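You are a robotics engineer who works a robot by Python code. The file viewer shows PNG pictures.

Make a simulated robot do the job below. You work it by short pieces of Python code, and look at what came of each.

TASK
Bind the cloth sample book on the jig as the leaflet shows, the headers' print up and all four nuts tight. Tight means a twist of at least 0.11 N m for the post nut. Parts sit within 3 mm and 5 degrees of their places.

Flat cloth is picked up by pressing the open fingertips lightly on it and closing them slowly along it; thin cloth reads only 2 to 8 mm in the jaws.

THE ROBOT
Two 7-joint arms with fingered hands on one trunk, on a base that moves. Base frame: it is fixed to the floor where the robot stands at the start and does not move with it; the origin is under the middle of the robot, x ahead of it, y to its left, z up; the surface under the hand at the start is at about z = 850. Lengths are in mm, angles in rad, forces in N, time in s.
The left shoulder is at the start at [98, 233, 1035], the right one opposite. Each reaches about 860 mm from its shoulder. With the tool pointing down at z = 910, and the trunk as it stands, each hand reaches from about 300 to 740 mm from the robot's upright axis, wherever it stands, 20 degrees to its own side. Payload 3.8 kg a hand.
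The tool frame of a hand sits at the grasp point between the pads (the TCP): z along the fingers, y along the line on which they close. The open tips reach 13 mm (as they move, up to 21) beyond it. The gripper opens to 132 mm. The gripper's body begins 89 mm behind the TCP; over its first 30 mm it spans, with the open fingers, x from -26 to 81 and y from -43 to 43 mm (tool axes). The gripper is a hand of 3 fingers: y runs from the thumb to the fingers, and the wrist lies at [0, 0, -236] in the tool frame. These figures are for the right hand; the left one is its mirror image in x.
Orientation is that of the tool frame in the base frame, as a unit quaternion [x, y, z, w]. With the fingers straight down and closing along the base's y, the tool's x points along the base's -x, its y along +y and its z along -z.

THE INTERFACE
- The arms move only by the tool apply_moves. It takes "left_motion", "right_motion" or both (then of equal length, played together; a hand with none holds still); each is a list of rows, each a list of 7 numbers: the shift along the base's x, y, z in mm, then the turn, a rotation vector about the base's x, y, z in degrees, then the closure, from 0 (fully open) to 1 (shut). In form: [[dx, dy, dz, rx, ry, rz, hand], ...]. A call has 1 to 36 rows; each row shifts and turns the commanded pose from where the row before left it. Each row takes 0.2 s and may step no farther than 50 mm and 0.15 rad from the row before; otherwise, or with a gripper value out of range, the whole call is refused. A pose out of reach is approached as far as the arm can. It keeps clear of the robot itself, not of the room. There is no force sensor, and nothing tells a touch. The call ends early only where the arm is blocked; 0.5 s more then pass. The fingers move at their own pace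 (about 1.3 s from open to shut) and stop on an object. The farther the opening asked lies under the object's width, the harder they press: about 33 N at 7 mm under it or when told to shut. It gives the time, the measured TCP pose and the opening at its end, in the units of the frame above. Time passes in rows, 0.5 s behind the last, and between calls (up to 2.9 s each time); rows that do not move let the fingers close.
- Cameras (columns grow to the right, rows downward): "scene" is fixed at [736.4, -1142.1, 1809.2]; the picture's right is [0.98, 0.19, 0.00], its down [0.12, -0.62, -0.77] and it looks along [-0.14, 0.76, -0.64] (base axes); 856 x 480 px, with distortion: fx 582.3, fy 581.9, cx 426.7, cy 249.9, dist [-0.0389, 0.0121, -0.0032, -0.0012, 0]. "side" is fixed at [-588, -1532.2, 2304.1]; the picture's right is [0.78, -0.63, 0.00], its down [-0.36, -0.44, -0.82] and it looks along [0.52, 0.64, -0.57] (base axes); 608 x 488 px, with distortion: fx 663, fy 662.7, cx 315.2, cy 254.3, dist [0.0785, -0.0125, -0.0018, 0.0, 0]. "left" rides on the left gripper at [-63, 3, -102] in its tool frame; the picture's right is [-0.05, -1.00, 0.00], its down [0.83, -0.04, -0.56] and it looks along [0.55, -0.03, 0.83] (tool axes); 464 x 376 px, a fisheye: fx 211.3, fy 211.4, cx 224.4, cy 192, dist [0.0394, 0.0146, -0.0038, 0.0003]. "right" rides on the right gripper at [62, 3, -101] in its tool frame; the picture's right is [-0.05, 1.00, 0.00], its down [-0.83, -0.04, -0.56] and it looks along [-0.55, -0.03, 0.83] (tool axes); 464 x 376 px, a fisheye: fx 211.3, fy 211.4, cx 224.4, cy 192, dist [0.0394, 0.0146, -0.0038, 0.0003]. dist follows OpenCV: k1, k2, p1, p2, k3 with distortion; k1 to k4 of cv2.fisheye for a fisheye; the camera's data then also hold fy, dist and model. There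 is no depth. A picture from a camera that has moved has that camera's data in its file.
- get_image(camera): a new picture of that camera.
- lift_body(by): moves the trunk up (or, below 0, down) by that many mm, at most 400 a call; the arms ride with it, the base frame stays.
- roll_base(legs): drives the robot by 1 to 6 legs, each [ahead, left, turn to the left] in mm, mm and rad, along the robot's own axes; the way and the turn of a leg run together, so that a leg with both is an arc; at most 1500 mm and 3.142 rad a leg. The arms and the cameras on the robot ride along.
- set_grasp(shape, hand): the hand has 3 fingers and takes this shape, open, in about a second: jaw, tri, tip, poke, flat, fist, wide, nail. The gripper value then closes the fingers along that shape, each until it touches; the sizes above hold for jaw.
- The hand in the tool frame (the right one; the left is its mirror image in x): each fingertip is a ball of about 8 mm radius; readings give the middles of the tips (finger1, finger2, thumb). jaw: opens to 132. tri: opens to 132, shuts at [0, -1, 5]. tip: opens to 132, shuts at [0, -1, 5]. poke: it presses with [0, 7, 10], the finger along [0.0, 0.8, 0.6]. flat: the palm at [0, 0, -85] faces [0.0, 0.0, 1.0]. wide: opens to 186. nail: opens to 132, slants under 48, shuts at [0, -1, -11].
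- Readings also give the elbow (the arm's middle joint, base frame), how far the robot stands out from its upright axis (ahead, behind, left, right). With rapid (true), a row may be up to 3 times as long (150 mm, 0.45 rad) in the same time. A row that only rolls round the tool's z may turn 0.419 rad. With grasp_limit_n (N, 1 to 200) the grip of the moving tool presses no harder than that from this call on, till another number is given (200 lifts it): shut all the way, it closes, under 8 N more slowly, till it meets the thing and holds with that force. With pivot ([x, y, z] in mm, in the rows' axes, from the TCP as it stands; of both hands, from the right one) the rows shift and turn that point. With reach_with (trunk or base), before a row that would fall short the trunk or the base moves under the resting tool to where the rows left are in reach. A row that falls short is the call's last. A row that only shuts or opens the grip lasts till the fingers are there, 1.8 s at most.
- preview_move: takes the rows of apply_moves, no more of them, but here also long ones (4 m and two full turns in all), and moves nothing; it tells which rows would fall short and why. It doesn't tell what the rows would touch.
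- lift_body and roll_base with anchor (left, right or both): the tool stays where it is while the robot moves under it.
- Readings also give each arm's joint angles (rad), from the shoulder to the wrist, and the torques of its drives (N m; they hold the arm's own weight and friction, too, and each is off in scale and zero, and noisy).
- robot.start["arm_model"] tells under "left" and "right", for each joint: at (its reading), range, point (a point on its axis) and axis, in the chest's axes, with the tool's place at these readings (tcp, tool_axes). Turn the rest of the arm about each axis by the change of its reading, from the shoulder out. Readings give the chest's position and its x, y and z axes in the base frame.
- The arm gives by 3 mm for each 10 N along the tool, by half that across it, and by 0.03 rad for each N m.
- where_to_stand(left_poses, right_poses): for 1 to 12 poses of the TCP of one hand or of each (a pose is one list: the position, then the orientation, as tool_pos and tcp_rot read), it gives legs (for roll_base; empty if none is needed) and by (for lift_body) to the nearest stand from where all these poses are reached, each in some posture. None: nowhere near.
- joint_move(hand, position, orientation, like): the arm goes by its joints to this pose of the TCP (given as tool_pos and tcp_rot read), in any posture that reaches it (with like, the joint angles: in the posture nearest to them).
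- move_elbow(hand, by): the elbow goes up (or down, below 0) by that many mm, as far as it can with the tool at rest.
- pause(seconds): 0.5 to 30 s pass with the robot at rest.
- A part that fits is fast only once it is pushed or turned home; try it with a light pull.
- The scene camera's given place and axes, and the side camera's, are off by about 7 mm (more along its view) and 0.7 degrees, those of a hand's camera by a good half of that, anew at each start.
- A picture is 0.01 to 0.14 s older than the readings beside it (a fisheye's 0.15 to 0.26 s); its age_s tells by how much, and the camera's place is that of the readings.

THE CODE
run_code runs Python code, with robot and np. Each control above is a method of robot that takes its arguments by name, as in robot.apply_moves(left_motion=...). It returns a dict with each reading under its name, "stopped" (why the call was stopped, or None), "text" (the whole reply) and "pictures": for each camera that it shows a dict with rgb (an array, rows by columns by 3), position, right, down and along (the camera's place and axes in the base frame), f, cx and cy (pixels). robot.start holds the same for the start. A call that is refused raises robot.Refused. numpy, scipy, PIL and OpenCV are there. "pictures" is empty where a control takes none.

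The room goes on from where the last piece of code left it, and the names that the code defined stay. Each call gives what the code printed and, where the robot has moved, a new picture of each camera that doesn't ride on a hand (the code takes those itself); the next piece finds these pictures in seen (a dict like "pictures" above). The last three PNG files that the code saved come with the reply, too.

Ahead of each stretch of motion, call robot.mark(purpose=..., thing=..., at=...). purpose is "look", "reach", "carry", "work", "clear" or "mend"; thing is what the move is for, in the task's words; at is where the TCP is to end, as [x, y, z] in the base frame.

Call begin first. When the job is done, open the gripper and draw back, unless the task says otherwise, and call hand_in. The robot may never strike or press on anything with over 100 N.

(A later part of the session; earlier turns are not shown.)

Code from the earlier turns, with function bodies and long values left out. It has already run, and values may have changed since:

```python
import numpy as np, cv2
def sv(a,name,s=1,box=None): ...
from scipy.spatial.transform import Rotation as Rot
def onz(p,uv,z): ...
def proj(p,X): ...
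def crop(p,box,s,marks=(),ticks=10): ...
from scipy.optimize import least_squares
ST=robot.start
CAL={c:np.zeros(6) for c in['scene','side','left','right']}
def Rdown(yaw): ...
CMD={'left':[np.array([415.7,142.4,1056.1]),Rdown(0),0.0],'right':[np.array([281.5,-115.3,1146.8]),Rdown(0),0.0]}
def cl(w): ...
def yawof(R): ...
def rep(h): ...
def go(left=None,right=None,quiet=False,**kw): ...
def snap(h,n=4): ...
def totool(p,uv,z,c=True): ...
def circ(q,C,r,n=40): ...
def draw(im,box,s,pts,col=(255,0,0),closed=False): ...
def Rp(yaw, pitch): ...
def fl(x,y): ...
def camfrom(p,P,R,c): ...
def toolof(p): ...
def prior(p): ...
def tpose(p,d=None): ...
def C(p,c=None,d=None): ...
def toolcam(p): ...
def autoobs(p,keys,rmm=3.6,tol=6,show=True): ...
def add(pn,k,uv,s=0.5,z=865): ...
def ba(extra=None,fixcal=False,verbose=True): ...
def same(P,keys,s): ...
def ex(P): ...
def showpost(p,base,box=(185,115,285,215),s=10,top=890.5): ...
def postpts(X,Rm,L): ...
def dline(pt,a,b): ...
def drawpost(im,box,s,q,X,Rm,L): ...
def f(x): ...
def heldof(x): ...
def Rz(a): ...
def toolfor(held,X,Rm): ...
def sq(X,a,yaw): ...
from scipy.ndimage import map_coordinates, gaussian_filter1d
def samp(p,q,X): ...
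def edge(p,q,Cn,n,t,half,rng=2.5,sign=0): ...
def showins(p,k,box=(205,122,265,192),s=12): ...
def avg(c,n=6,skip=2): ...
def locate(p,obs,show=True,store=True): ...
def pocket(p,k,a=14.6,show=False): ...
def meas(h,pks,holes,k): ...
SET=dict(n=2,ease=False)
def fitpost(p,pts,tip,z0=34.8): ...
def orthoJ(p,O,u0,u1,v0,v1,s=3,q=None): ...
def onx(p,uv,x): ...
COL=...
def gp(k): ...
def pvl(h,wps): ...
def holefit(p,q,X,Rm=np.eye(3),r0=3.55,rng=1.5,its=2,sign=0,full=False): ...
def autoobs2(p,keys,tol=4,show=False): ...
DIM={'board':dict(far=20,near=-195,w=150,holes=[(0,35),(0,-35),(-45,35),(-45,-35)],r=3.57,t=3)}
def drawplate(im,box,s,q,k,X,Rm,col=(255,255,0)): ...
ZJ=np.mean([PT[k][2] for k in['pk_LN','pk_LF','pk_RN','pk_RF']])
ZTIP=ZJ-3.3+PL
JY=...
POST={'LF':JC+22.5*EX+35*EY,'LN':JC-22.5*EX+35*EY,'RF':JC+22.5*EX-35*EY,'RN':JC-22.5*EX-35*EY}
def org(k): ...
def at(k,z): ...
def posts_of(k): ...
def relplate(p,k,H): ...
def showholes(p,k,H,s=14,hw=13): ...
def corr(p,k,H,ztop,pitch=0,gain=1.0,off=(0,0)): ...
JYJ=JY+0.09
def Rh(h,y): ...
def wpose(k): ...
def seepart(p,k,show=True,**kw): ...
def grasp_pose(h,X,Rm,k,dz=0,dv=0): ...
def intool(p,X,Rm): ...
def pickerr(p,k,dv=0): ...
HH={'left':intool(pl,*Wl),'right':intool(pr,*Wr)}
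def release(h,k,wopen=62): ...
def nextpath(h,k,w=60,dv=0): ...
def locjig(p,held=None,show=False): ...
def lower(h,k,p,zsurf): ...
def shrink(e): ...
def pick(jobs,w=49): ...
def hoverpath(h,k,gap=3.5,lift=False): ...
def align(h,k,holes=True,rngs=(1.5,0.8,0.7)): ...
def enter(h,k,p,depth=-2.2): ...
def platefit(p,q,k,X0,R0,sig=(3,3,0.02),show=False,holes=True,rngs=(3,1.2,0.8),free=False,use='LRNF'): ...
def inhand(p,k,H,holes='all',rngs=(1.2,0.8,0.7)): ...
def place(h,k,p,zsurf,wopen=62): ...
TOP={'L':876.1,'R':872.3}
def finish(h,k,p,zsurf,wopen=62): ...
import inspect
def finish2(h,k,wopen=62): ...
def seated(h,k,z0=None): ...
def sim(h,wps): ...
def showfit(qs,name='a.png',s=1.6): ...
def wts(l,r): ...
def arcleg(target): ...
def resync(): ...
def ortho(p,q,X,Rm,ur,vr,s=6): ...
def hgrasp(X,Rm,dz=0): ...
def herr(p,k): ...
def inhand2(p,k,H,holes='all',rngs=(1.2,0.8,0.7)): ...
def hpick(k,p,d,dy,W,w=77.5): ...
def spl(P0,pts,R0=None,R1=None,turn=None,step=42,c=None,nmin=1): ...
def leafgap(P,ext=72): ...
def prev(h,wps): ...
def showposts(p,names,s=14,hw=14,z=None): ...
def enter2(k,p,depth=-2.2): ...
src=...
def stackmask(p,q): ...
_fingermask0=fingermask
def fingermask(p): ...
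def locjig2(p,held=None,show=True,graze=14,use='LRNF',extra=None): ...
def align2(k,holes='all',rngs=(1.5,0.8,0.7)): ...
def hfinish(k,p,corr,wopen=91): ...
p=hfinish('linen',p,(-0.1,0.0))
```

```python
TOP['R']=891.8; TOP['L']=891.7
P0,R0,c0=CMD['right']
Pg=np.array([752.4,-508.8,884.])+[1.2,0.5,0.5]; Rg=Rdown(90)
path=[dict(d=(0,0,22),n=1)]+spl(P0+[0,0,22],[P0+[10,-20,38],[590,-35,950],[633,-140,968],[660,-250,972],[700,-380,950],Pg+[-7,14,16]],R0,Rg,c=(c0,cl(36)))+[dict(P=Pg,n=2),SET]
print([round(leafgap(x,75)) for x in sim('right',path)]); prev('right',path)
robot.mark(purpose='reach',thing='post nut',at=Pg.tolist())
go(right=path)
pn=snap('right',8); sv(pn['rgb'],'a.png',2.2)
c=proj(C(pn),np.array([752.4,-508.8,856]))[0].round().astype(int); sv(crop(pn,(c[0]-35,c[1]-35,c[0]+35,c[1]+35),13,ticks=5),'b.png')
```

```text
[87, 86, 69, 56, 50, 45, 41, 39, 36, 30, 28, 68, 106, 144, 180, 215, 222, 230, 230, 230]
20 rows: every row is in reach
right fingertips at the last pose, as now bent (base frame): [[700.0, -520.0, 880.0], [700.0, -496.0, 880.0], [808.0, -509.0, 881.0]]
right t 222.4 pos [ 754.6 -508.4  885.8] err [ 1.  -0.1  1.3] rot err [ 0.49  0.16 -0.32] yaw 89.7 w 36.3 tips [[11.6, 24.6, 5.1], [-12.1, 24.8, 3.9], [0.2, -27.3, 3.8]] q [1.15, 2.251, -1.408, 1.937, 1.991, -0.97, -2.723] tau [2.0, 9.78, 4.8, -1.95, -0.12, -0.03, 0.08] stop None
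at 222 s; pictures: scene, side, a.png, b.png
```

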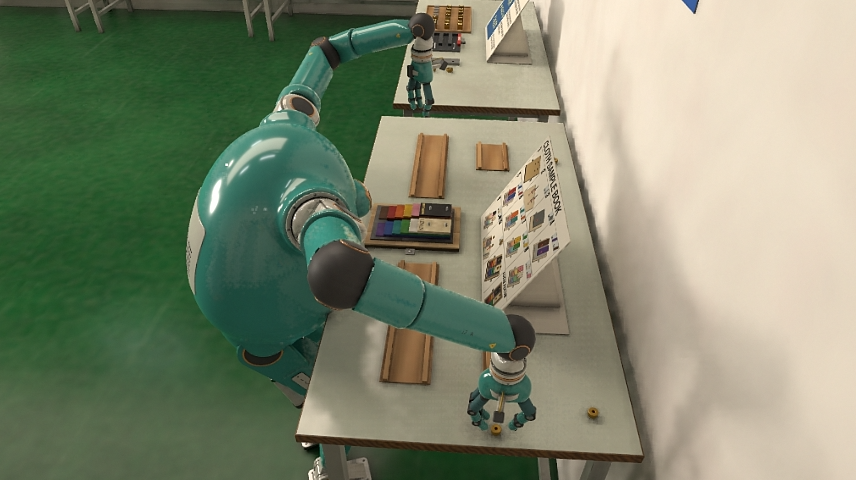

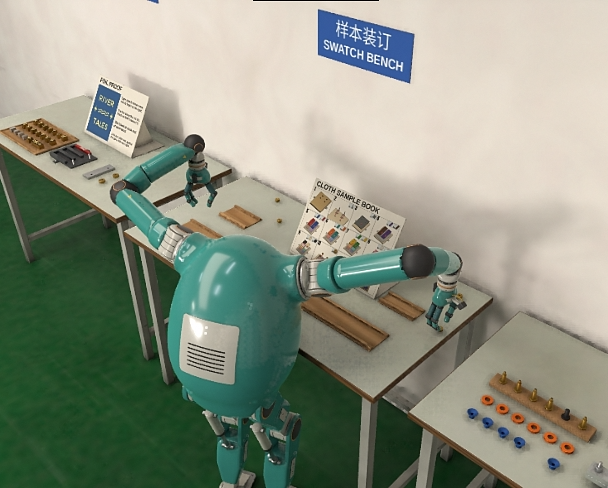

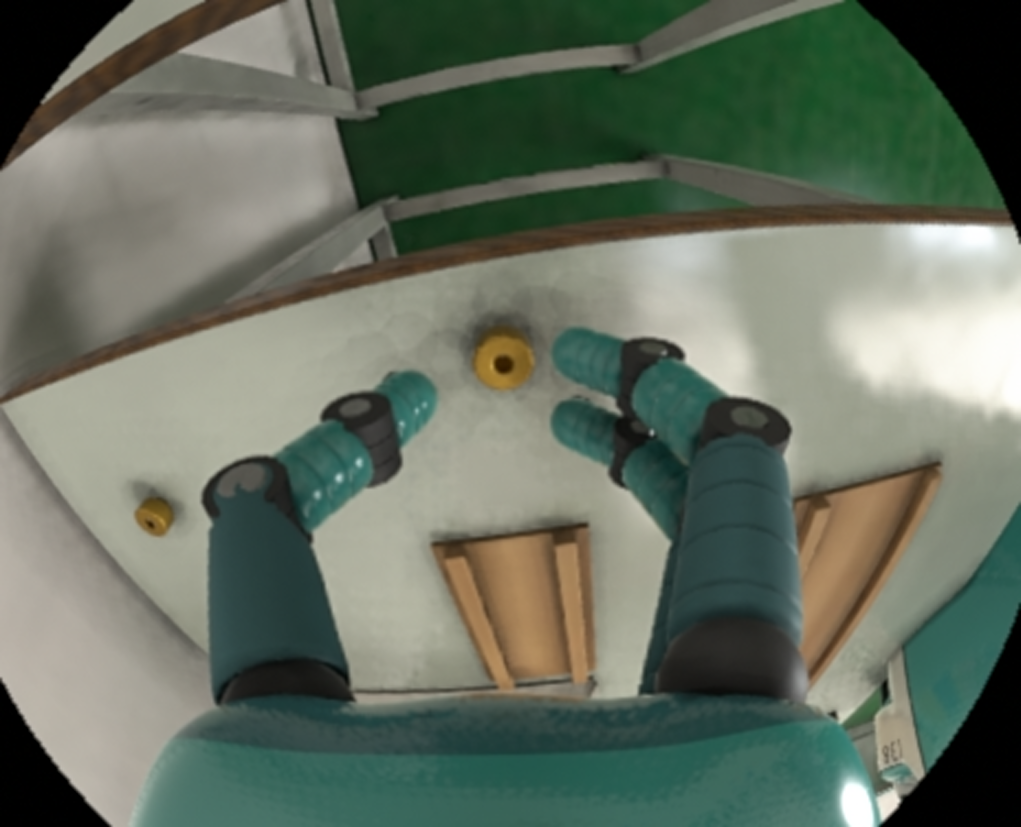

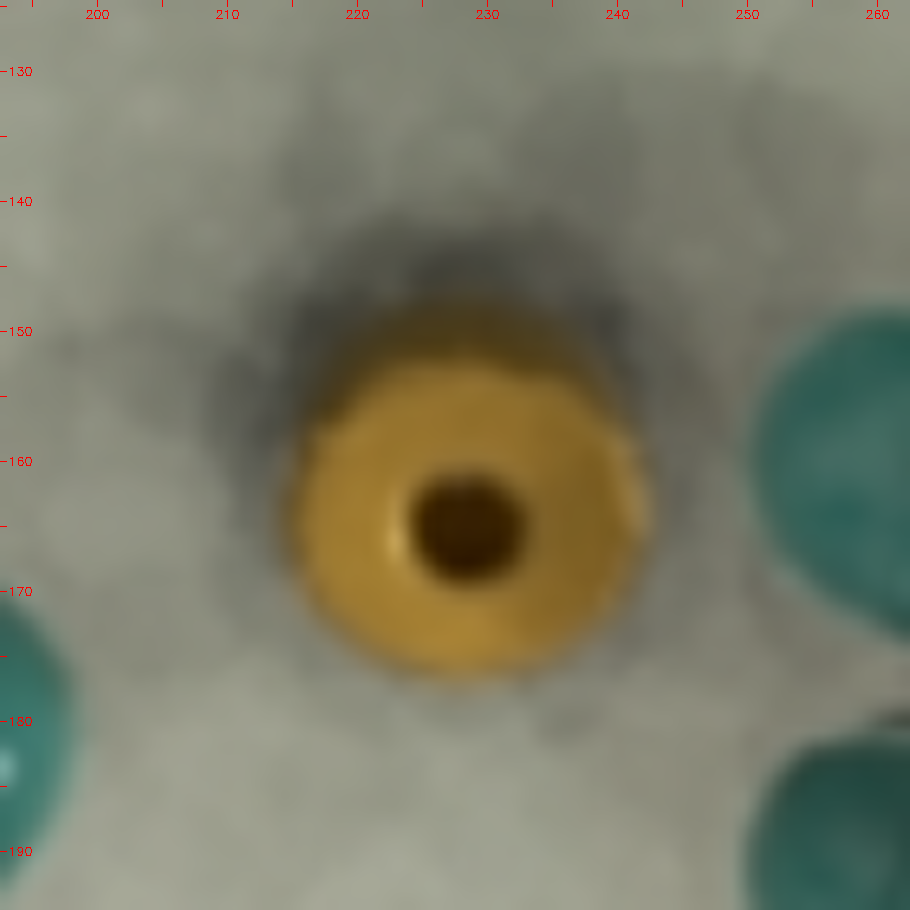

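```python
NUT=dict(r=10.0,h=9.0,rh=3.2)
def nutedges(p,q,X,ax,rng,parts='THB',mask=True,sgn=None):
    ax=ax/np.linalg.norm(ax); o=np.array(q['position'],float); e1=o-X; e1-=ax*(e1@ax); e1/=np.linalg.norm(e1); e2=np.cross(ax,e1)
    msk=_fingermask0(p) if (mask and 'tips' in p) else np.zeros(p['rgb'].shape[:2],np.uint8); out=[]
    for tag,rad,dz,angs in(('T',NUT['r'],0,np.arange(0,360,6)),('H',NUT['rh'],0,np.arange(0,360,12)),('B',NUT['r'],-NUT['h'],np.arange(-66,67,6))):
        if tag not in parts: continue
        a=np.radians(angs); N=np.cos(a)[:,None]*e1+np.sin(a)[:,None]*e2; Pw=X+rad*N+dz*ax; T=np.cross(ax,N)
        uv=proj(q,Pw); ok=msk[uv[:,1].round().astype(int).clip(0,msk.shape[0]-1),uv[:,0].round().astype(int).clip(0,msk.shape[1]-1)]==0
        sc=np.linalg.norm(proj(q,Pw+N*0.5)-proj(q,Pw-N*0.5),axis=1); s=np.arange(-6,6.01,0.1)
        I=np.mean([samp(p,q,Pw[:,None,:]+(s[None,:]/sc[:,None])[:,:,None]*N[:,None,:]+b*T[:,None,:]) for b in(-0.3,0,0.3)],0)
        g=np.linalg.norm(gaussian_filter1d(I,4,axis=1,order=1,mode='nearest'),axis=2)
        for i in np.where(ok)[0]:
            gi=g[i]; gm=gi*(np.abs(s)<=max(1.3,rng*sc[i])); j=gm.argmax()
            if gm[j]*10<4 or gi[j]<gi[j-1] or gi[j]<gi[min(j+1,len(s)-1)]: continue
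            out.append((tag,Pw[i]+s[j]/sc[i]*N[i],sc[i],angs[i],gm[j]*10))
    return out
def nutfit(p,q,X0,ax=np.array([0,0,1.]),free=False,sigz=0.5,rngs=(2.5,1.2,0.8),parts='THB',show=True,zb=None,mask=True):
    X=np.array(X0,float); o=np.array(q['position'],float); ax=np.array(ax,float)
    for rng in rngs:
        E=nutedges(p,q,X,ax,rng,parts,mask); tg=np.array([e[0] for e in E]); D=np.array([e[1] for e in E])-o; sc=np.array([e[2] for e in E])
        def f(x):
            c=x[:3]; r,h,rh=(x[3:6] if free else (NUT['r'],NUT['h'],NUT['rh']))
            cc=c-np.where(tg=='B',h,0)[:,None]*ax; t=((cc-o)@ax)/(D@ax); rr=np.linalg.norm(o+D*t[:,None]-cc,axis=1)
            res=(rr-np.where(tg=='H',rh,r))*sc/0.3
            pri=[(c[2]-h-zb)/0.05] if (free and zb is not None) else [((c-X0)@ax)/sigz/3]*9
            return np.r_[res,pri,(x[3:6]-[NUT['r'],NUT['h'],NUT['rh']])*0.01]
        so=least_squares(f,np.r_[X,NUT['r'],NUT['h'],NUT['rh']],loss='cauchy',f_scale=1.5); X=so.x[:3]
        if free: NUT.update(r=so.x[3],h=so.x[4],rh=so.x[5])
    res=so.fun[:len(E)]*0.3
    if show: print('nut',X,{k:round(v,2) for k,v in NUT.items()} if free else '',{t:(int((tg==t).sum()),round(float(np.median(res[tg==t])),2),round(float(np.median(np.abs(res[tg==t]))),2)) for t in 'THB' if (tg==t).any()})
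    p['nutpts']=proj(q,D+o); return X
def shownut(p,q,X,ax=np.array([0,0,1.]),s=12,hw=34,post=None,gain=1.0):
    c=proj(q,X)[0].round().astype(int); box=(c[0]-hw,c[1]-hw,c[0]+hw,c[1]+hw); pp=dict(p); pp['rgb']=np.clip(p['rgb']*gain,0,255).astype(np.uint8); im0=crop(pp,box,s,ticks=5); im=im0.copy()
    ax=np.array(ax,float); e1=np.cross(ax,[0,1,0]); e1/=np.linalg.norm(e1); e2=np.cross(ax,e1); a=np.linspace(0,2*np.pi,50)[:,None]; N=np.cos(a)*e1+np.sin(a)*e2
    for r,dz,col in((NUT['r'],0,(0,255,255)),(NUT['rh'],0,(0,255,255)),(NUT['r'],-NUT['h'],(255,0,255))): draw(im,box,s,proj(q,X+r*N+dz*ax),col)
    if post is not None:
        a=a[:,0]; draw(im,box,s,proj(C(p),np.c_[POST[post][0]+2*np.cos(a),POST[post][1]+2*np.sin(a),0*a+ZTIP]),(255,0,0))
    for u,v in p.get('nutpts',[]): cv2.circle(im,(int((u-box[0]+.5)*s),int((v-box[1]+.5)*s)),2,(255,255,255),-1)
    return np.hstack([im0,im])
q=C(pn); X0=onz(q,[228.3,165.2],860)[0]; print(X0)
Xn=nutfit(pn,q,X0,free=True,zb=850.8,rngs=(1.5,1.2,0.8)); sv(shownut(pn,q,Xn),'a.png')
```

```text
[ 752.16 -506.3   860.  ]
nut [ 752.07 -506.57  860.62] {'r': np.float64(9.91), 'h': np.float64(9.82), 'rh': np.float64(3.21)} {'T': (54, -0.01, 0.43), 'H': (30, -0.0, 0.12), 'B': (21, -0.0, 0.23)}
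at 222 s; pictures: a.png
```

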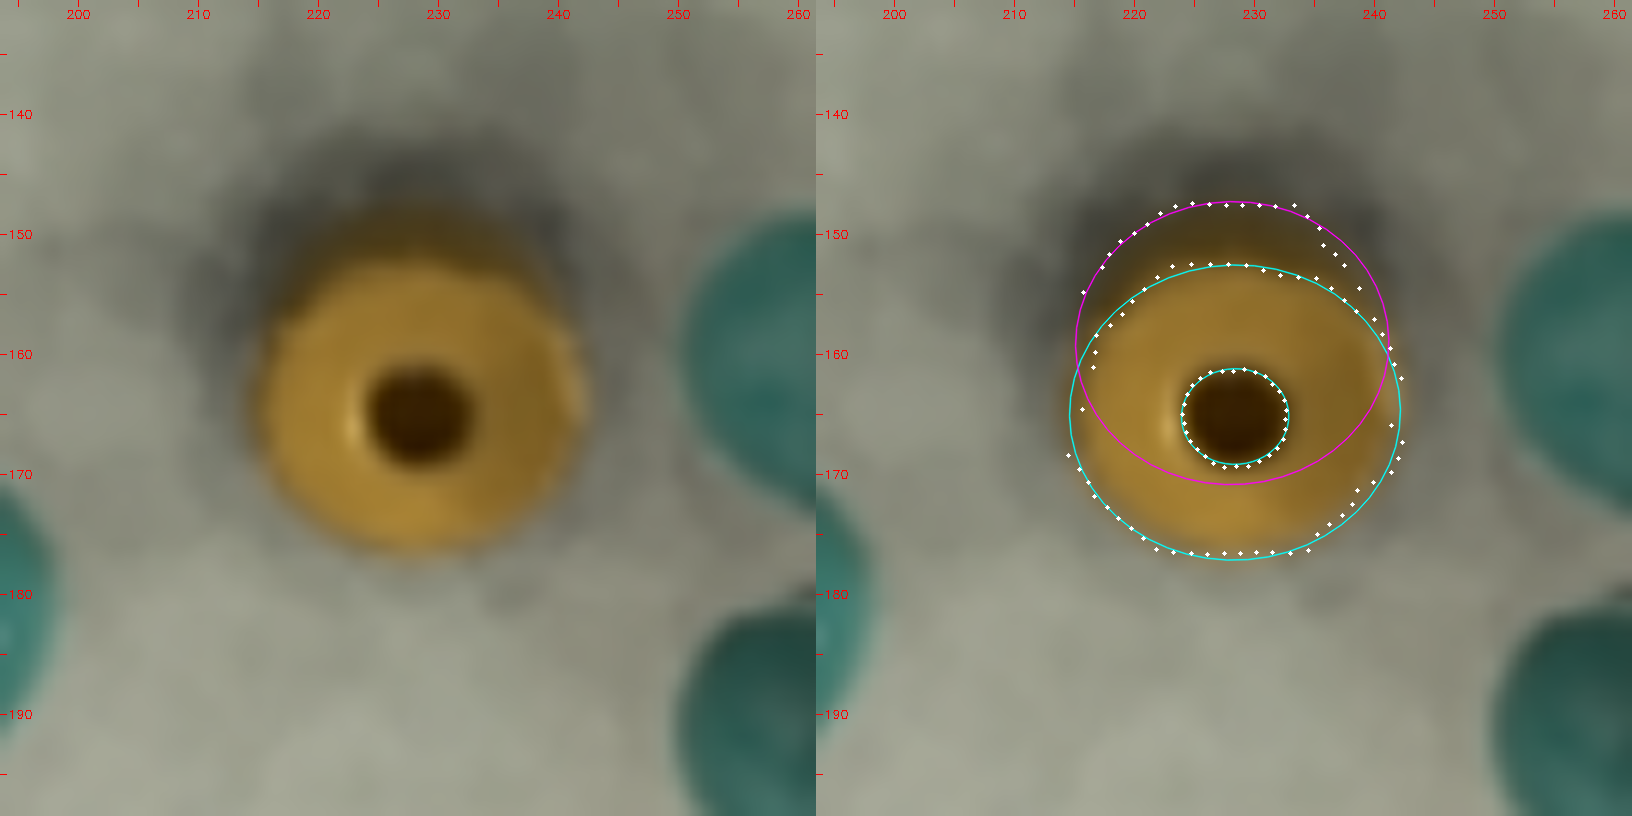

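```python
NUT.update(r=9.95,h=10.0,rh=3.2); ZN=860.8; NH={}
def nuterr(p,Xn,zt=863.8):
    P,R=tpose(p); G=np.r_[Xn[:2],ZN]-R@np.array([0,0.4,zt-ZN]); d=G-P; print('to go',d); return d
def nutinhand(h,p,X0=None,rngs=(2.0,1.2,0.8),sigz=0.7,show=True):
    X=nutfit(p,toolcam(p),NH[h] if X0 is None else X0,ax=np.array([0,0,-1.]),sigz=sigz,rngs=rngs,show=show); return X
def nutpick(h,p,Xn,w=8.5,f=10):
    d=nuterr(p,Xn); dd=np.r_[shrink(d[:2]),d[2]]
    go(**{h:[dict(d=[dd[0],dd[1],-7],n=1),dict(d=(0,0,dd[2]+7+2.5),n=2,ease=False),dict(d=(0,0,-2.5),n=1),SET]},quiet=True)
    p1=snap(h,4); X1=nutfit(p1,toolcam(p1),[0,0.4,3.0],ax=np.array([0,0,-1.]),sigz=0.7); rep(h)
    return p1,X1
p1,X1=nutpick('right',pn,Xn); sv(shownut(p1,toolcam(p1),X1,[0,0,-1.],hw=40,s=10),'a.png')
```

```text
to go [ -2.77   1.43 -21.61]
nut [-1.49 -1.17  4.51]  {'T': (59, -0.11, 0.3), 'H': (30, 0.19, 0.2), 'B': (18, -0.05, 0.25)}
right t 223.7 pos [ 751.8 -507.7  865. ] err [ 0.57 -0.43  2.11] rot err [ 0.32 -0.16 -0.32] yaw 89.7 w 36.4 tips [[11.6, 26.4, 4.9], [-12.1, 26.9, 5.3], [0.2, -27.3, 3.8]] q [1.126, 2.227, -1.442, 1.951, 1.962, -0.902, -2.702] tau [1.65, 9.22, 3.49, -1.98, 0.09, -0.01, 0.0] stop None
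at 224 s; pictures: scene, side, a.png
```

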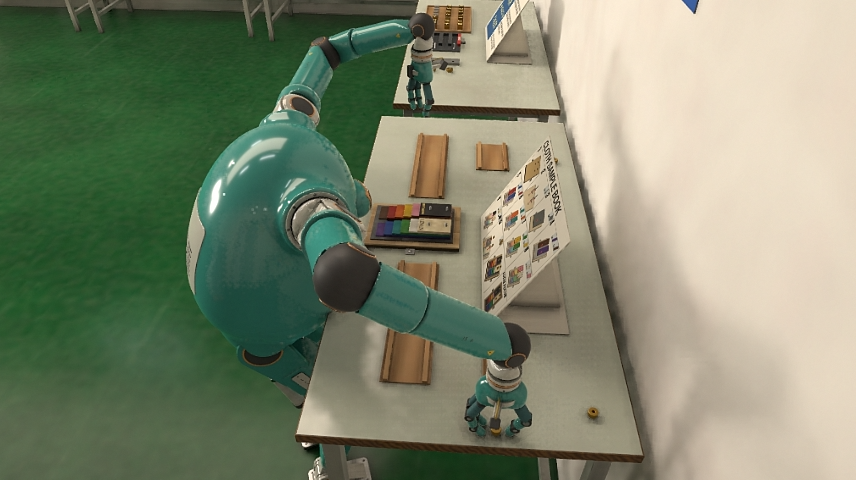

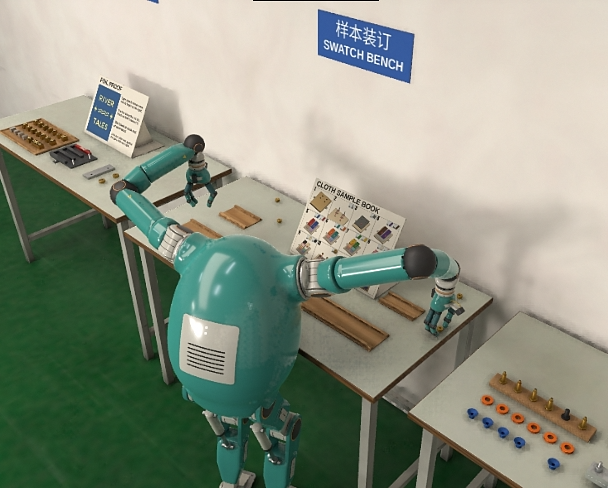

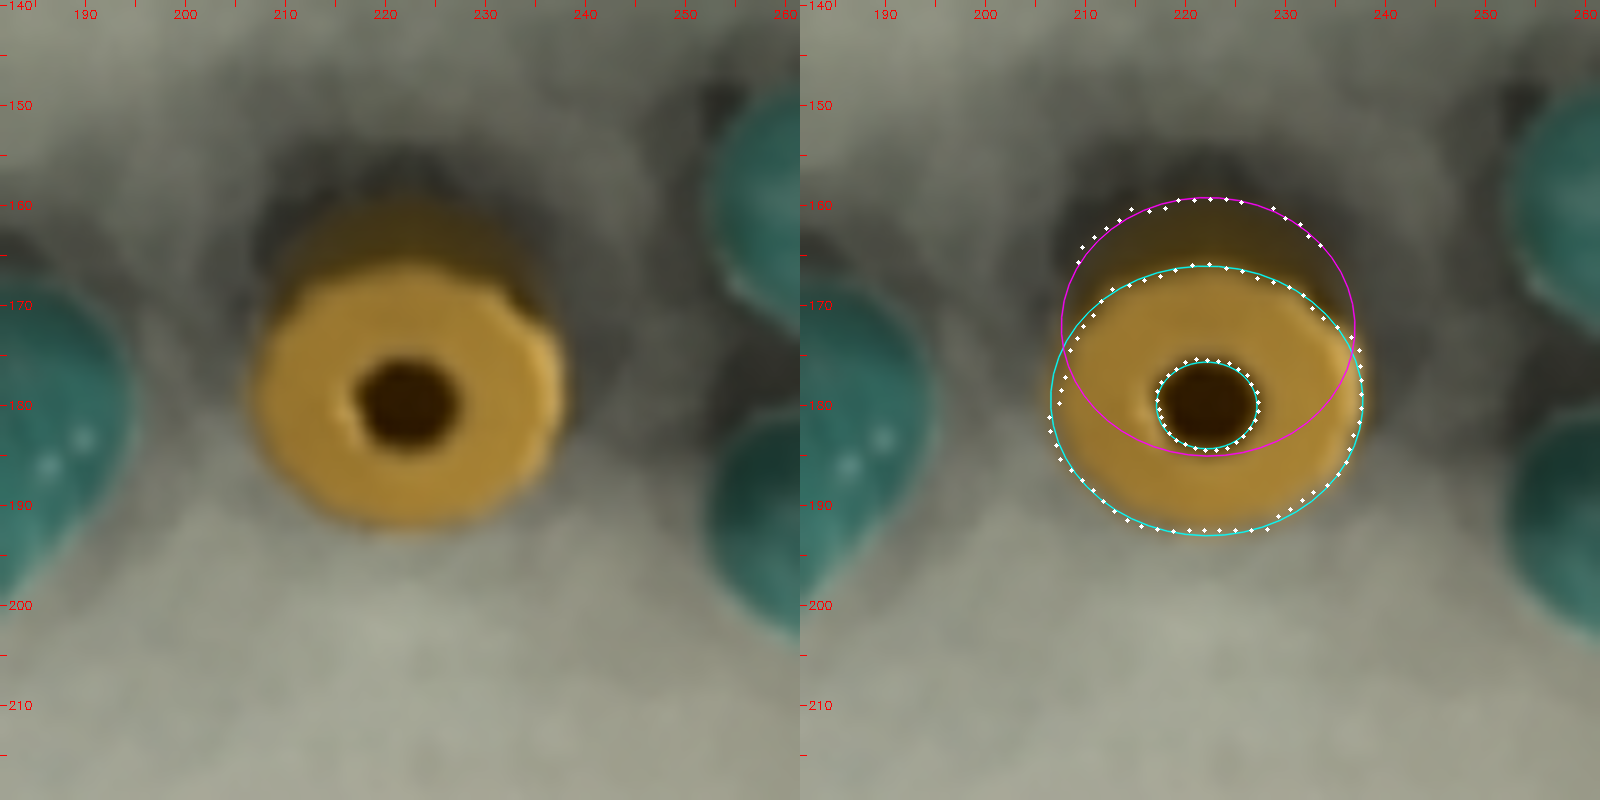

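```python
go(right=[dict(c=cl(8.5),n=1),dict(n=1)],grasp_limit_n=10)
p2=snap('right',6); NH['right']=nutfit(p2,toolcam(p2),[0,0,3.3],ax=np.array([0,0,-1.]),sigz=0.7,mask=False); sv(shownut(p2,toolcam(p2),NH['right'],[0,0,-1.],hw=40,s=10),'a.png'); sv(p2['rgb'],'b.png',2.2)
```

```text
right t 224.6 pos [ 750.3 -508.   863.4] err [-0.93 -0.73  0.51] rot err [ 0.32 -0.   -0.32] yaw 89.7 w 14.9 tips [[11.7, 14.3, 4.1], [-11.8, 13.6, 3.7], [-0.3, -12.8, 2.8]] q [1.126, 2.225, -1.442, 1.951, 1.962, -0.902, -2.702] tau [2.18, 9.0, 4.23, -2.29, 0.03, -0.16, -0.01] stop None
nut [-3.76  2.89  7.41]  {'T': (60, -0.21, 0.24), 'H': (30, 0.3, 0.3), 'B': (15, 0.92, 0.92)}
at 225 s; pictures: scene, side, a.png, b.png
```

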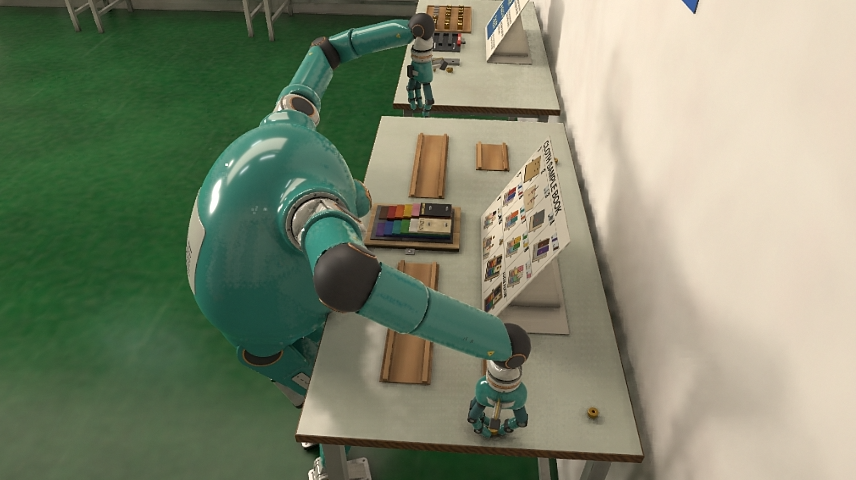

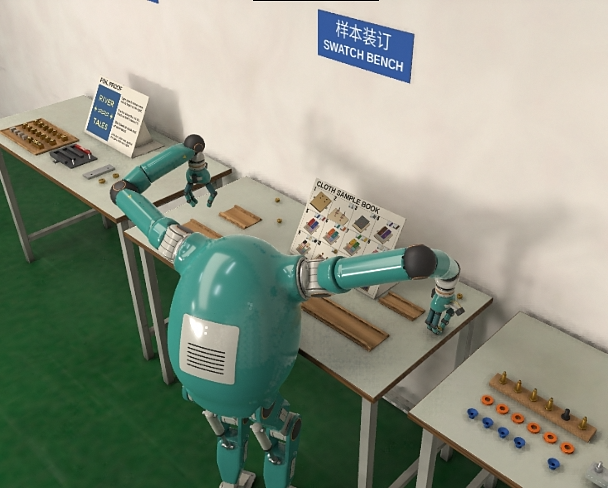

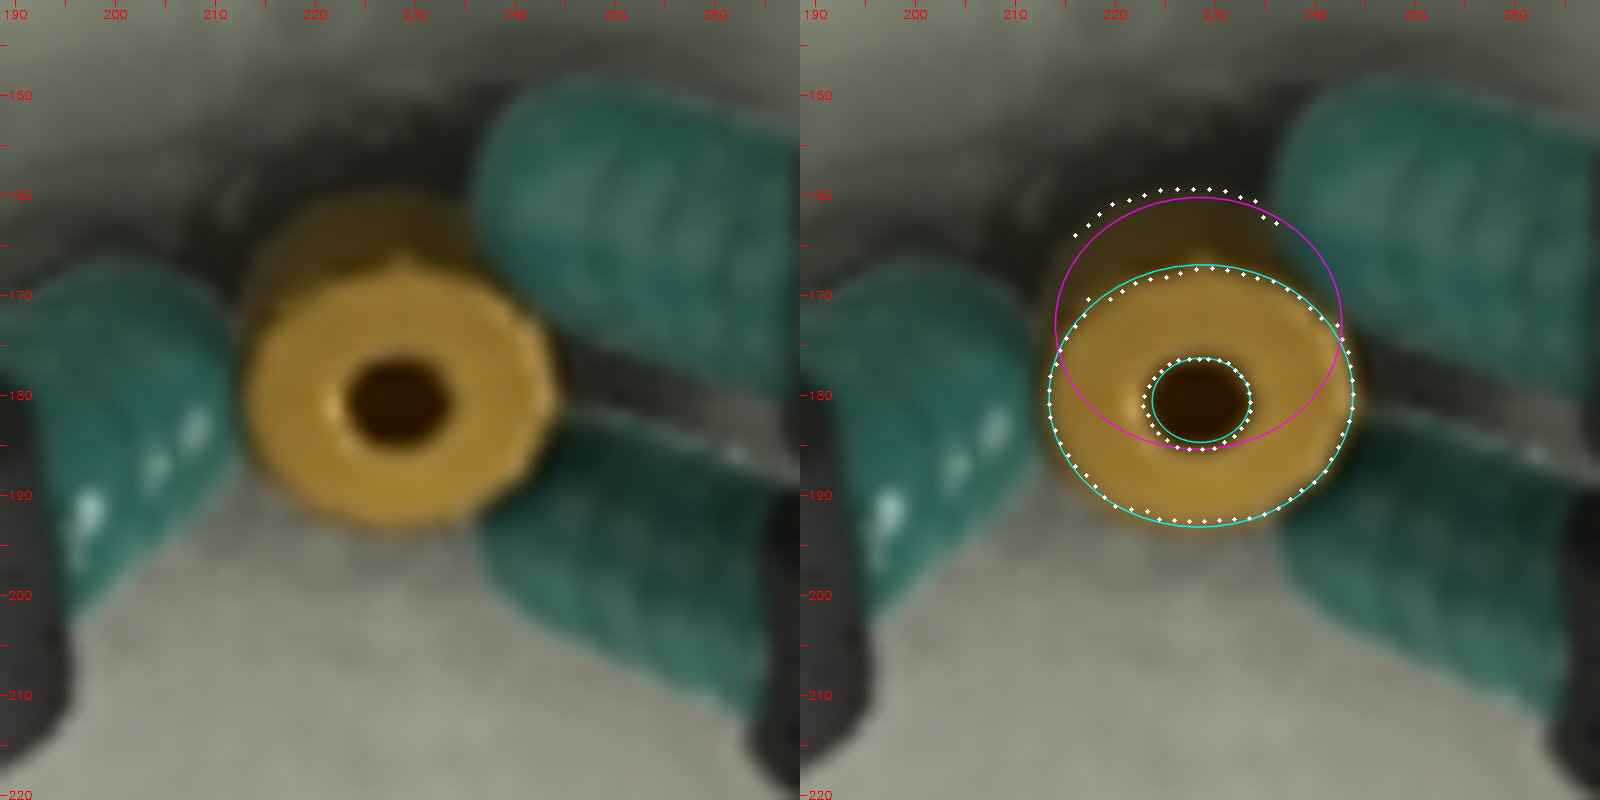

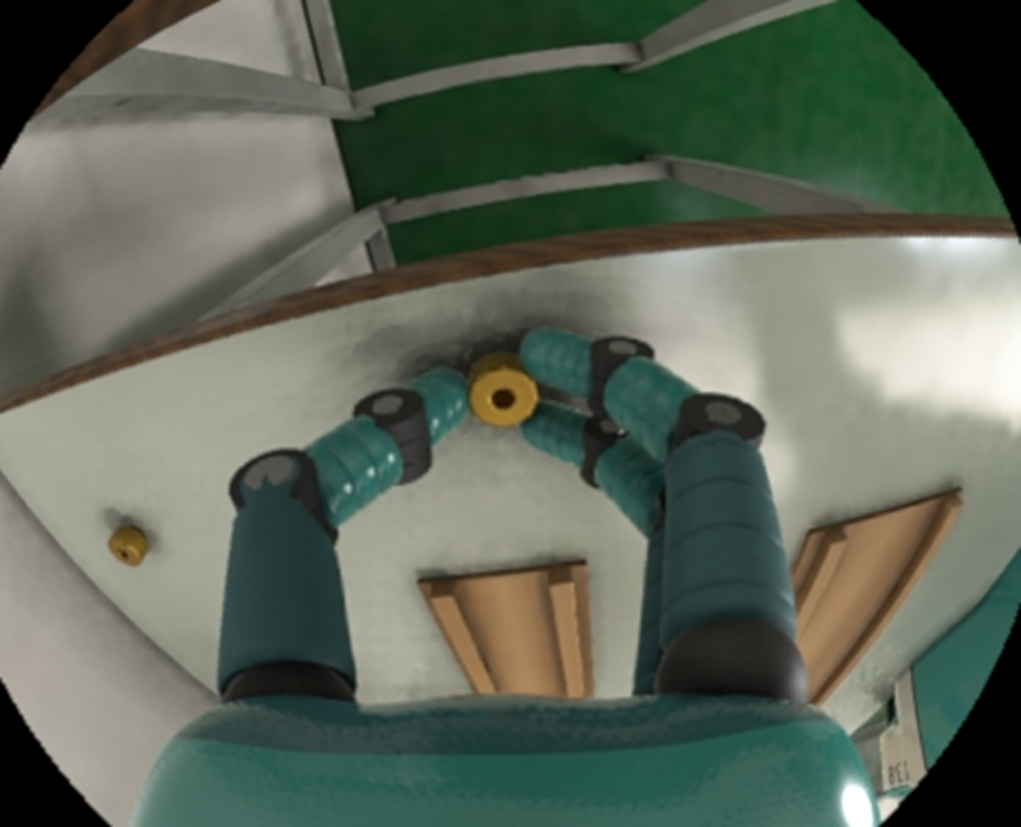

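```python
def onray(q,X,axis,val):
    o=np.array(q['position'],float); d=X-o; return o+d*(val-o[axis])/d[axis]
NH['right']=onray(toolcam(p2),NH['right'],2,2.0); print(NH['right'])
def nuthover(h,j,yaw,gap=4):
    R=Rdown(yaw); return np.r_[POST[j][:2],ZTIP+gap+NUT['h']]-R@NH[h],R
Pt,Rt=nuthover('right','RN',192); Pt=Pt-np.array([-1.2,-0.4,0.5])
P0,R0,_=CMD['right']
path=[dict(d=(0,0,8),n=1),dict(d=(0,0,14),n=1)]+spl(P0+[0,0,22],[P0+[-14,30,55],[700,-380,955],[658,-250,972],[628,-140,968],[575,-30,950],Pt+[8,-12,12]],R0,turn=192-yawof(R0))+[dict(P=Pt,n=2),SET]
print([round(leafgap(x,66)) for x in sim('right',path)]); prev('right',path)
robot.mark(purpose='carry',thing='post nut to the right near post',at=Pt.tolist())
go(right=path); print(ST['right_elbow'],[ (k,v) for k,v in ST.items() if 'allow' in k])
p=snap('right',6); Xh=nutfit(p,toolcam(p),NH['right'],ax=np.array([0,0,-1.]),sigz=0.05,mask=False)
locjig2(p,None,graze=3); showfit((p,),s=2.2); sv(shownut(p,toolcam(p),Xh,[0,0,-1.],hw=40,s=10,post='RN'),'b.png'); sv(showposts(p,['RF','LF']),'c.png')
P,R=tpose(p); print('nut-post',P+R@Xh-np.r_[POST['RN'][:2],ZTIP+NUT['h']], 'tilt',np.degrees(R[:2,2]))
g=robot.get_image(camera='right'); print([k for k in g], g['text'])
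```

```text
[-0.56  2.93  2.  ]
[228, 228, 201, 166, 128, 88, 48, 35, 43, 47, 51, 56, 63, 71, 80, 90, 102, 102, 101, 101, 101]
21 rows: every row is in reach
right fingertips at the last pose, as now bent (base frame): [[532.0, 40.0, 913.0], [508.0, 35.0, 913.0], [515.0, 64.0, 914.0]]
right t 229.0 pos [516.   51.8 916.4] err [-2.14  0.39 -0.41] rot err [-0.28  0.43 -0.64] yaw -168.6 w 13.6 tips [[11.6, 13.6, 3.8], [-11.7, 12.9, 3.8], [-0.3, -12.8, 2.8]] q [1.758, 0.546, -1.126, 1.983, 1.539, -1.723, -2.597] tau [13.94, 3.22, 6.37, 0.66, -0.02, -0.01, 0.07] stop None
[697.5, -181.2, 1107.1] [("right joints allow a turn about the tool's z of", [5.585, -0.349])]
nut [-1.35  2.87  2.01]  {'T': (41, -0.5, 0.72), 'H': (30, 0.29, 0.29), 'B': (13, -0.03, 0.18)}
jig d [-0.41 -0.11  0.11] [-0.08 -0.13 -0.21] dims [-0.02  0.01  0.02  0.  ] n [87, 85, 61, 0] med res px [0.12, 0.09, 0.12, None]
  locjig2 R130 d [ 0.67 -0.11 -0.07] [0.08 0.13 0.21] true-cmd [-1.09  0.57 -0.29]
nut-post [-0.71  0.86  3.22] tilt [-0.6 -0.2]
['stopped', 'text', 'taken', 'pictures'] taken
at 229 s; pictures: scene, side, a.png, b.png, c.png
```

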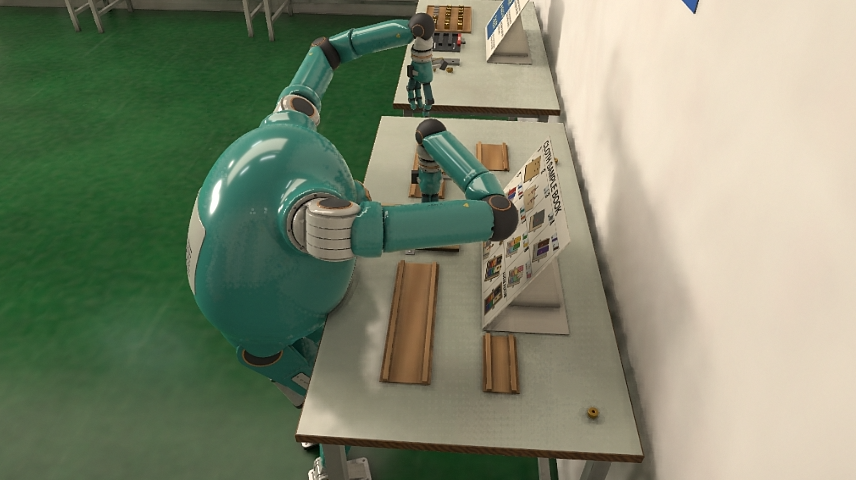

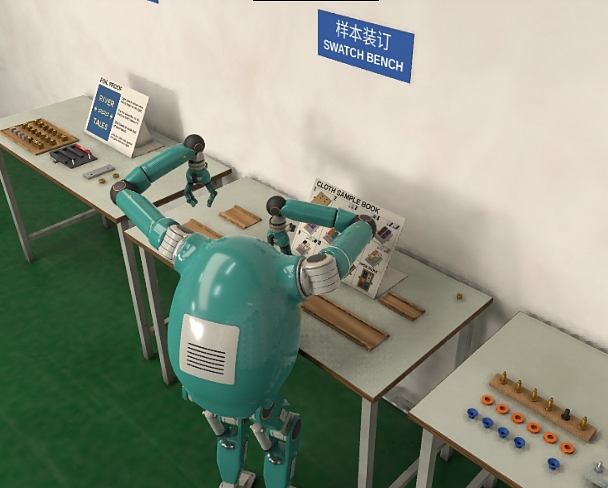

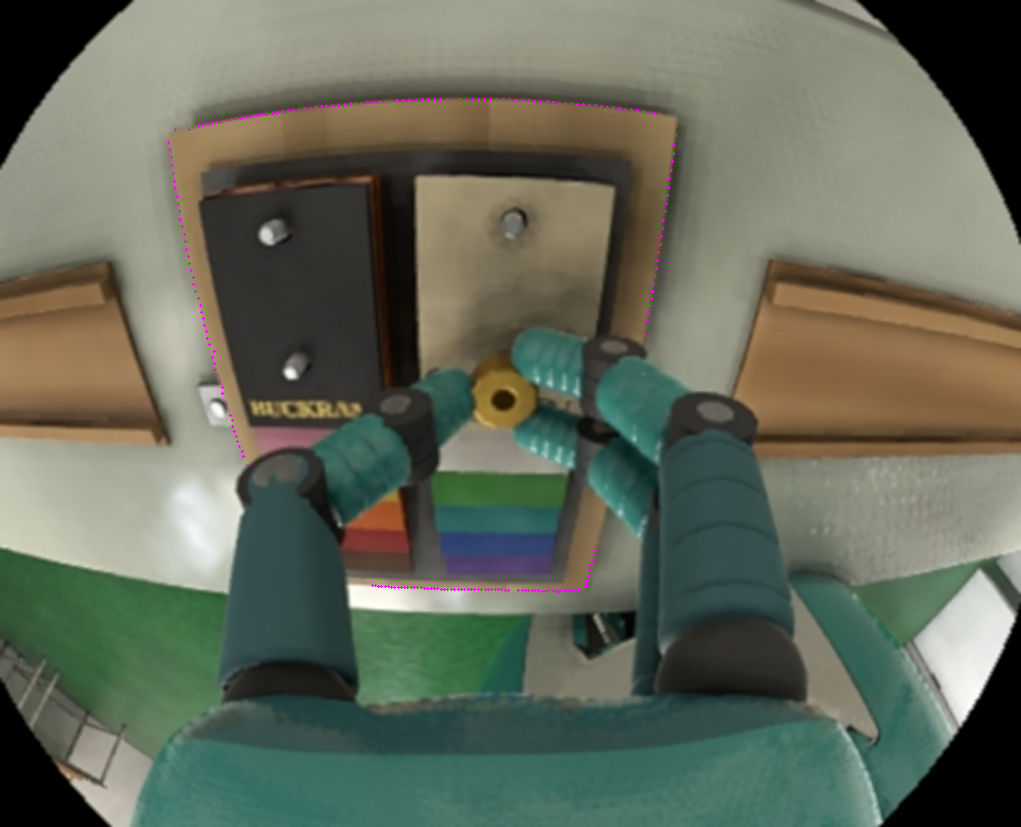

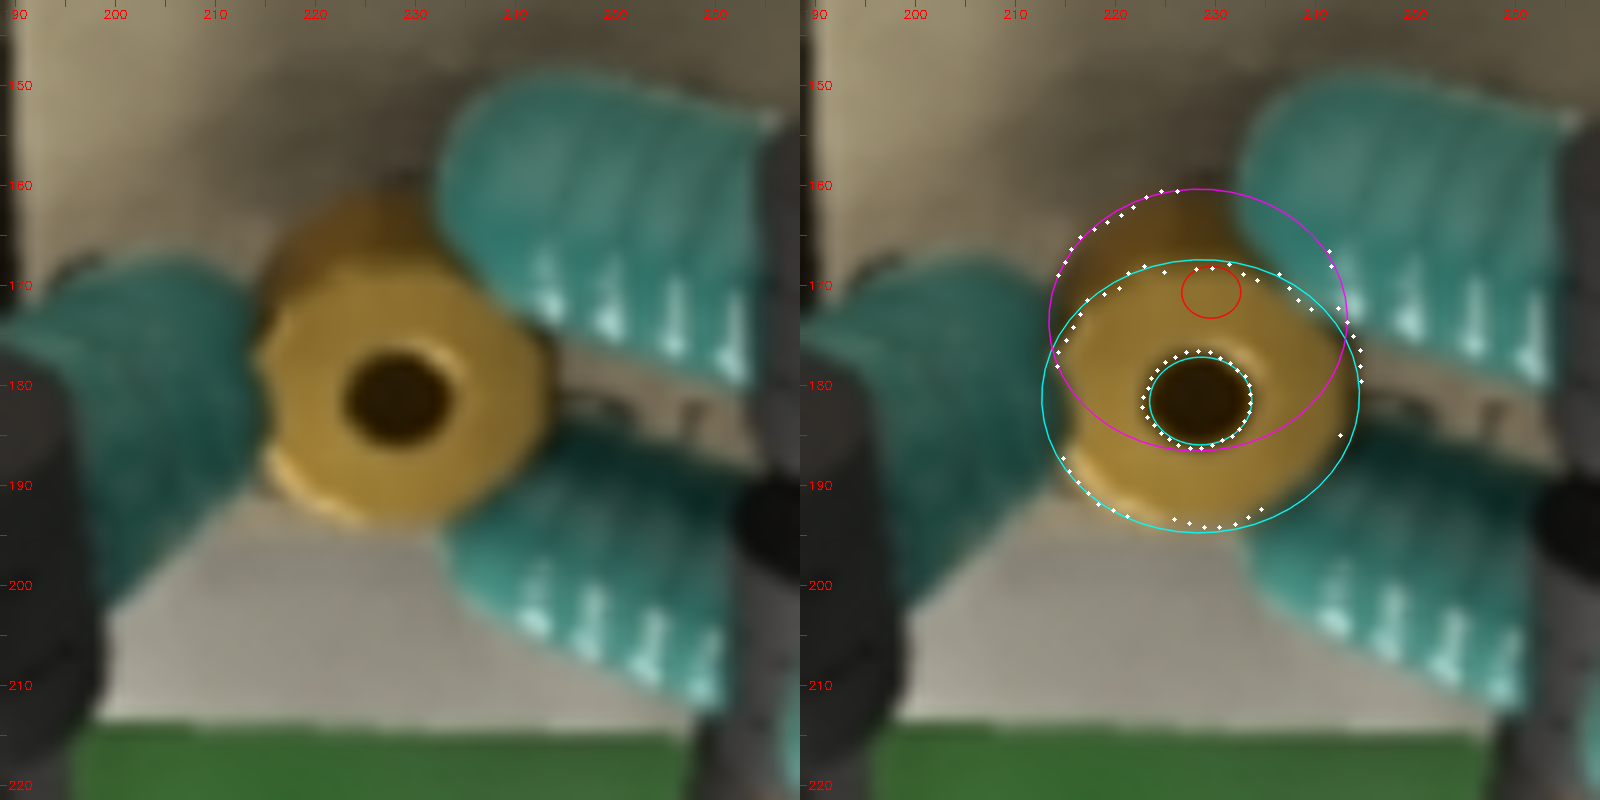

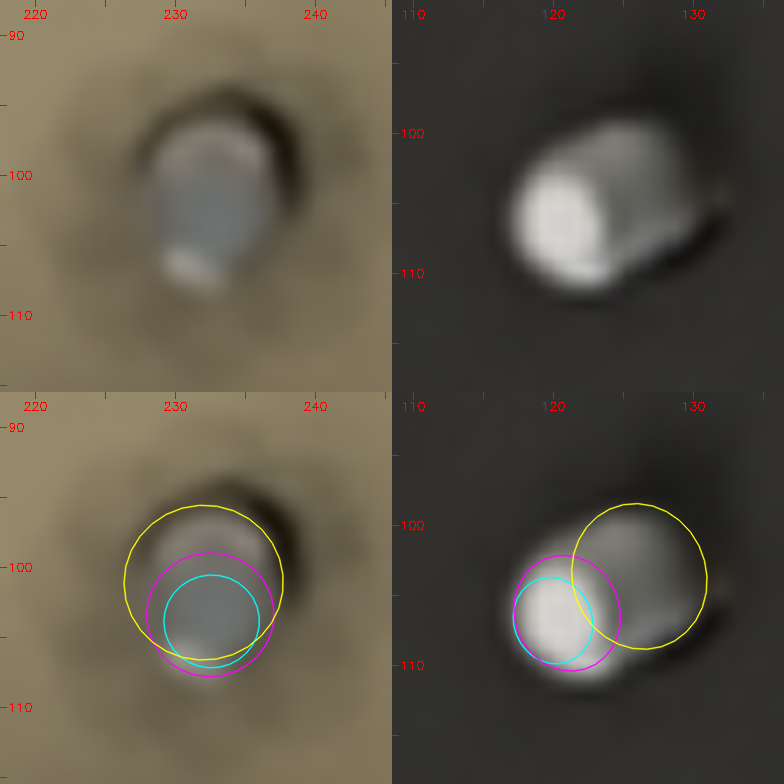

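```python
def showtips(p,X,s=12,box=(190,140,270,220),r=8):
    q=toolcam(p); im=crop(p,box,s,ticks=5)
    for t in p['tips']: draw(im,box,s,circ(q,np.array(t,float),r),(255,255,0),True)
    a=np.linspace(0,2*np.pi,50)[:,None]; N=np.cos(a)*[1,0,0]+np.sin(a)*[0,1,0]
    for rr,dz,col in((NUT['r'],0,(0,255,255)),(NUT['rh'],0,(0,255,255)),(NUT['r'],NUT['h'],(255,0,255))): draw(im,box,s,proj(q,X+rr*N+[0,0,dz]),col)
    return im
Xh=nutfit(p,toolcam(p),[-1,2.9,2],ax=np.array([0,0,-1.]),sigz=0.05,mask=False,parts='H')
print(Xh,[onray(toolcam(p),Xh,2,z) for z in(0,1,3)])
sv(np.hstack([showtips(p,Xh,10),showtips(p1,onray(toolcam(p1),X1,2,3.0),10)]),'a.png')
print(p['tips'],p1['tips'],CAL['right'])
```

```text
nut [-1.26  2.69  1.99]  {'H': (30, 0.29, 0.29)}
[-1.26  2.69  1.99] [array([-0.07,  2.71,  0.  ]), array([-0.67,  2.7 ,  1.  ]), array([-1.86,  2.68,  3.  ])]
[[ 11.6  13.6   3.8]
 [-11.7  12.9   3.8]
 [ -0.3 -12.8   2.8]] [[ 11.6  26.4   4.9]
 [-12.1  26.9   5.3]
 [  0.2 -27.3   3.8]] [  0.43   2.04 -11.27   0.     0.    -0.  ]
at 229 s; pictures: a.png
```

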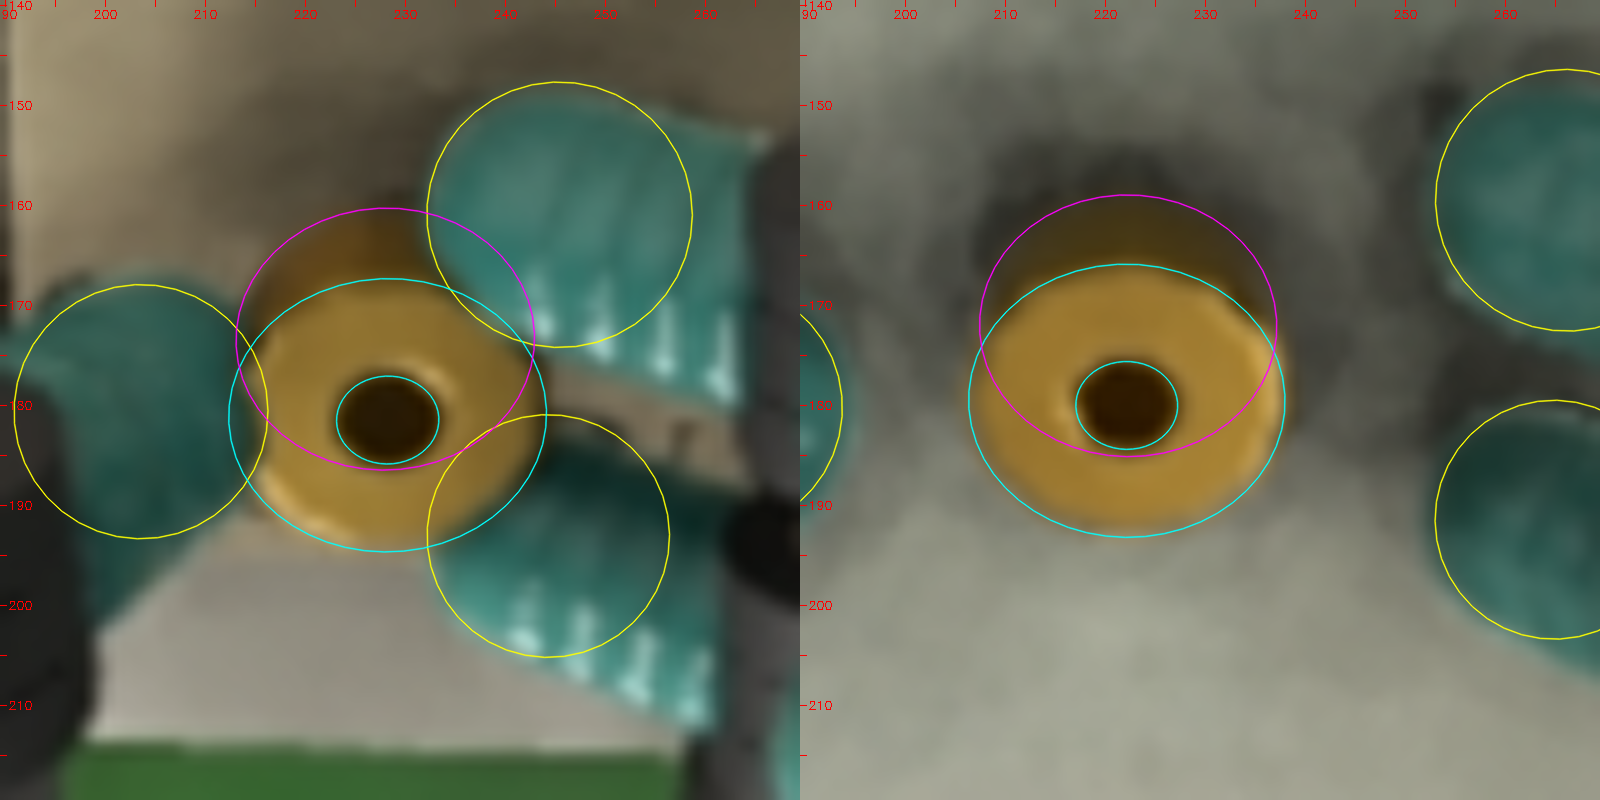

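```python
NH['right']=onray(toolcam(p),Xh,2,1.3); NUT['rh']=3.35
def nutstate(h,j,n=5,graze=3,use='LRNF',fig=True,zs=None):
    p=snap(h,n); locjig2(p,None,graze=graze,use=use,show=False); P,R=tpose(p)
    Xh=nutfit(p,toolcam(p),NH[h],ax=np.array([0,0,-1.]),sigz=0.05,mask=False,parts='H',rngs=(2.5,1.5,1.0),show=False)
    W=P+R@Xh; o=np.array(C(p)['position']); d=W-o; t=((POST[j][:2]-o[:2])@d[:2])/(d[:2]@d[:2]); Wp=o+d*t
    print('  TCP',P,'yaw %.1f'%yawof(R),'tilt',np.degrees(R[:2,2]),'| nut in hand',Xh,'nut-post',W[:2]-POST[j][:2],'bottom-tip %.2f'%(W[2]-NUT['h']-ZTIP),'| if on post: top %.2f side %.2f'%(Wp[2],np.linalg.norm(Wp[:2]-POST[j][:2])),'tau7',ST[h+'_joint torques'][6],'w',ST[h+'_grip_width'])
    if fig:
        a=showtips(p,Xh,9,box=(185,135,275,225) if h=='right' else (180,140,270,230)); b=cv2.resize(p['rgb'],(int(464*810/376),810),interpolation=cv2.INTER_CUBIC); sv(np.hstack([a,b]),'a.png')
    return p,Xh,W,Wp
robot.mark(purpose='work',thing='screw the post nut onto the right near post',at=[516,51,904])
go(right=[dict(d=(-0.1,-0.85,-1.5),n=1),dict(n=1),dict(d=(0,0,-4.2),n=3,ease=False),SET])
p,Xh,W,Wp=nutstate('right','RN')
```

```text
right t 230.5 pos [517.8  50.7 911.3] err [-0.24  0.14  0.19] rot err [-0.28  0.43 -0.64] yaw -168.6 w 13.6 tips [[11.6, 13.6, 3.8], [-11.7, 12.9, 3.8], [-0.3, -12.8, 2.8]] q [1.747, 0.55, -1.134, 1.984, 1.529, -1.716, -2.601] tau [14.6, 3.64, 6.09, 0.32, -0.21, -0.19, 0.05] stop None
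  locjig2 R131 d [ 0.21 -0.65  0.21] [0.26 0.23 0.2 ] true-cmd [ 0.09 -0.06 -0.36]
  TCP [518.12  50.51 910.76] yaw -168.4 tilt [-0.71  0.02] | nut in hand [-1.05  2.7   1.3 ] nut-post [ 0.62 -0.38] bottom-tip -1.85 | if on post: top 908.58 side 0.49 tau7 0.05 w 13.6
at 231 s; pictures: scene, side, a.png
```

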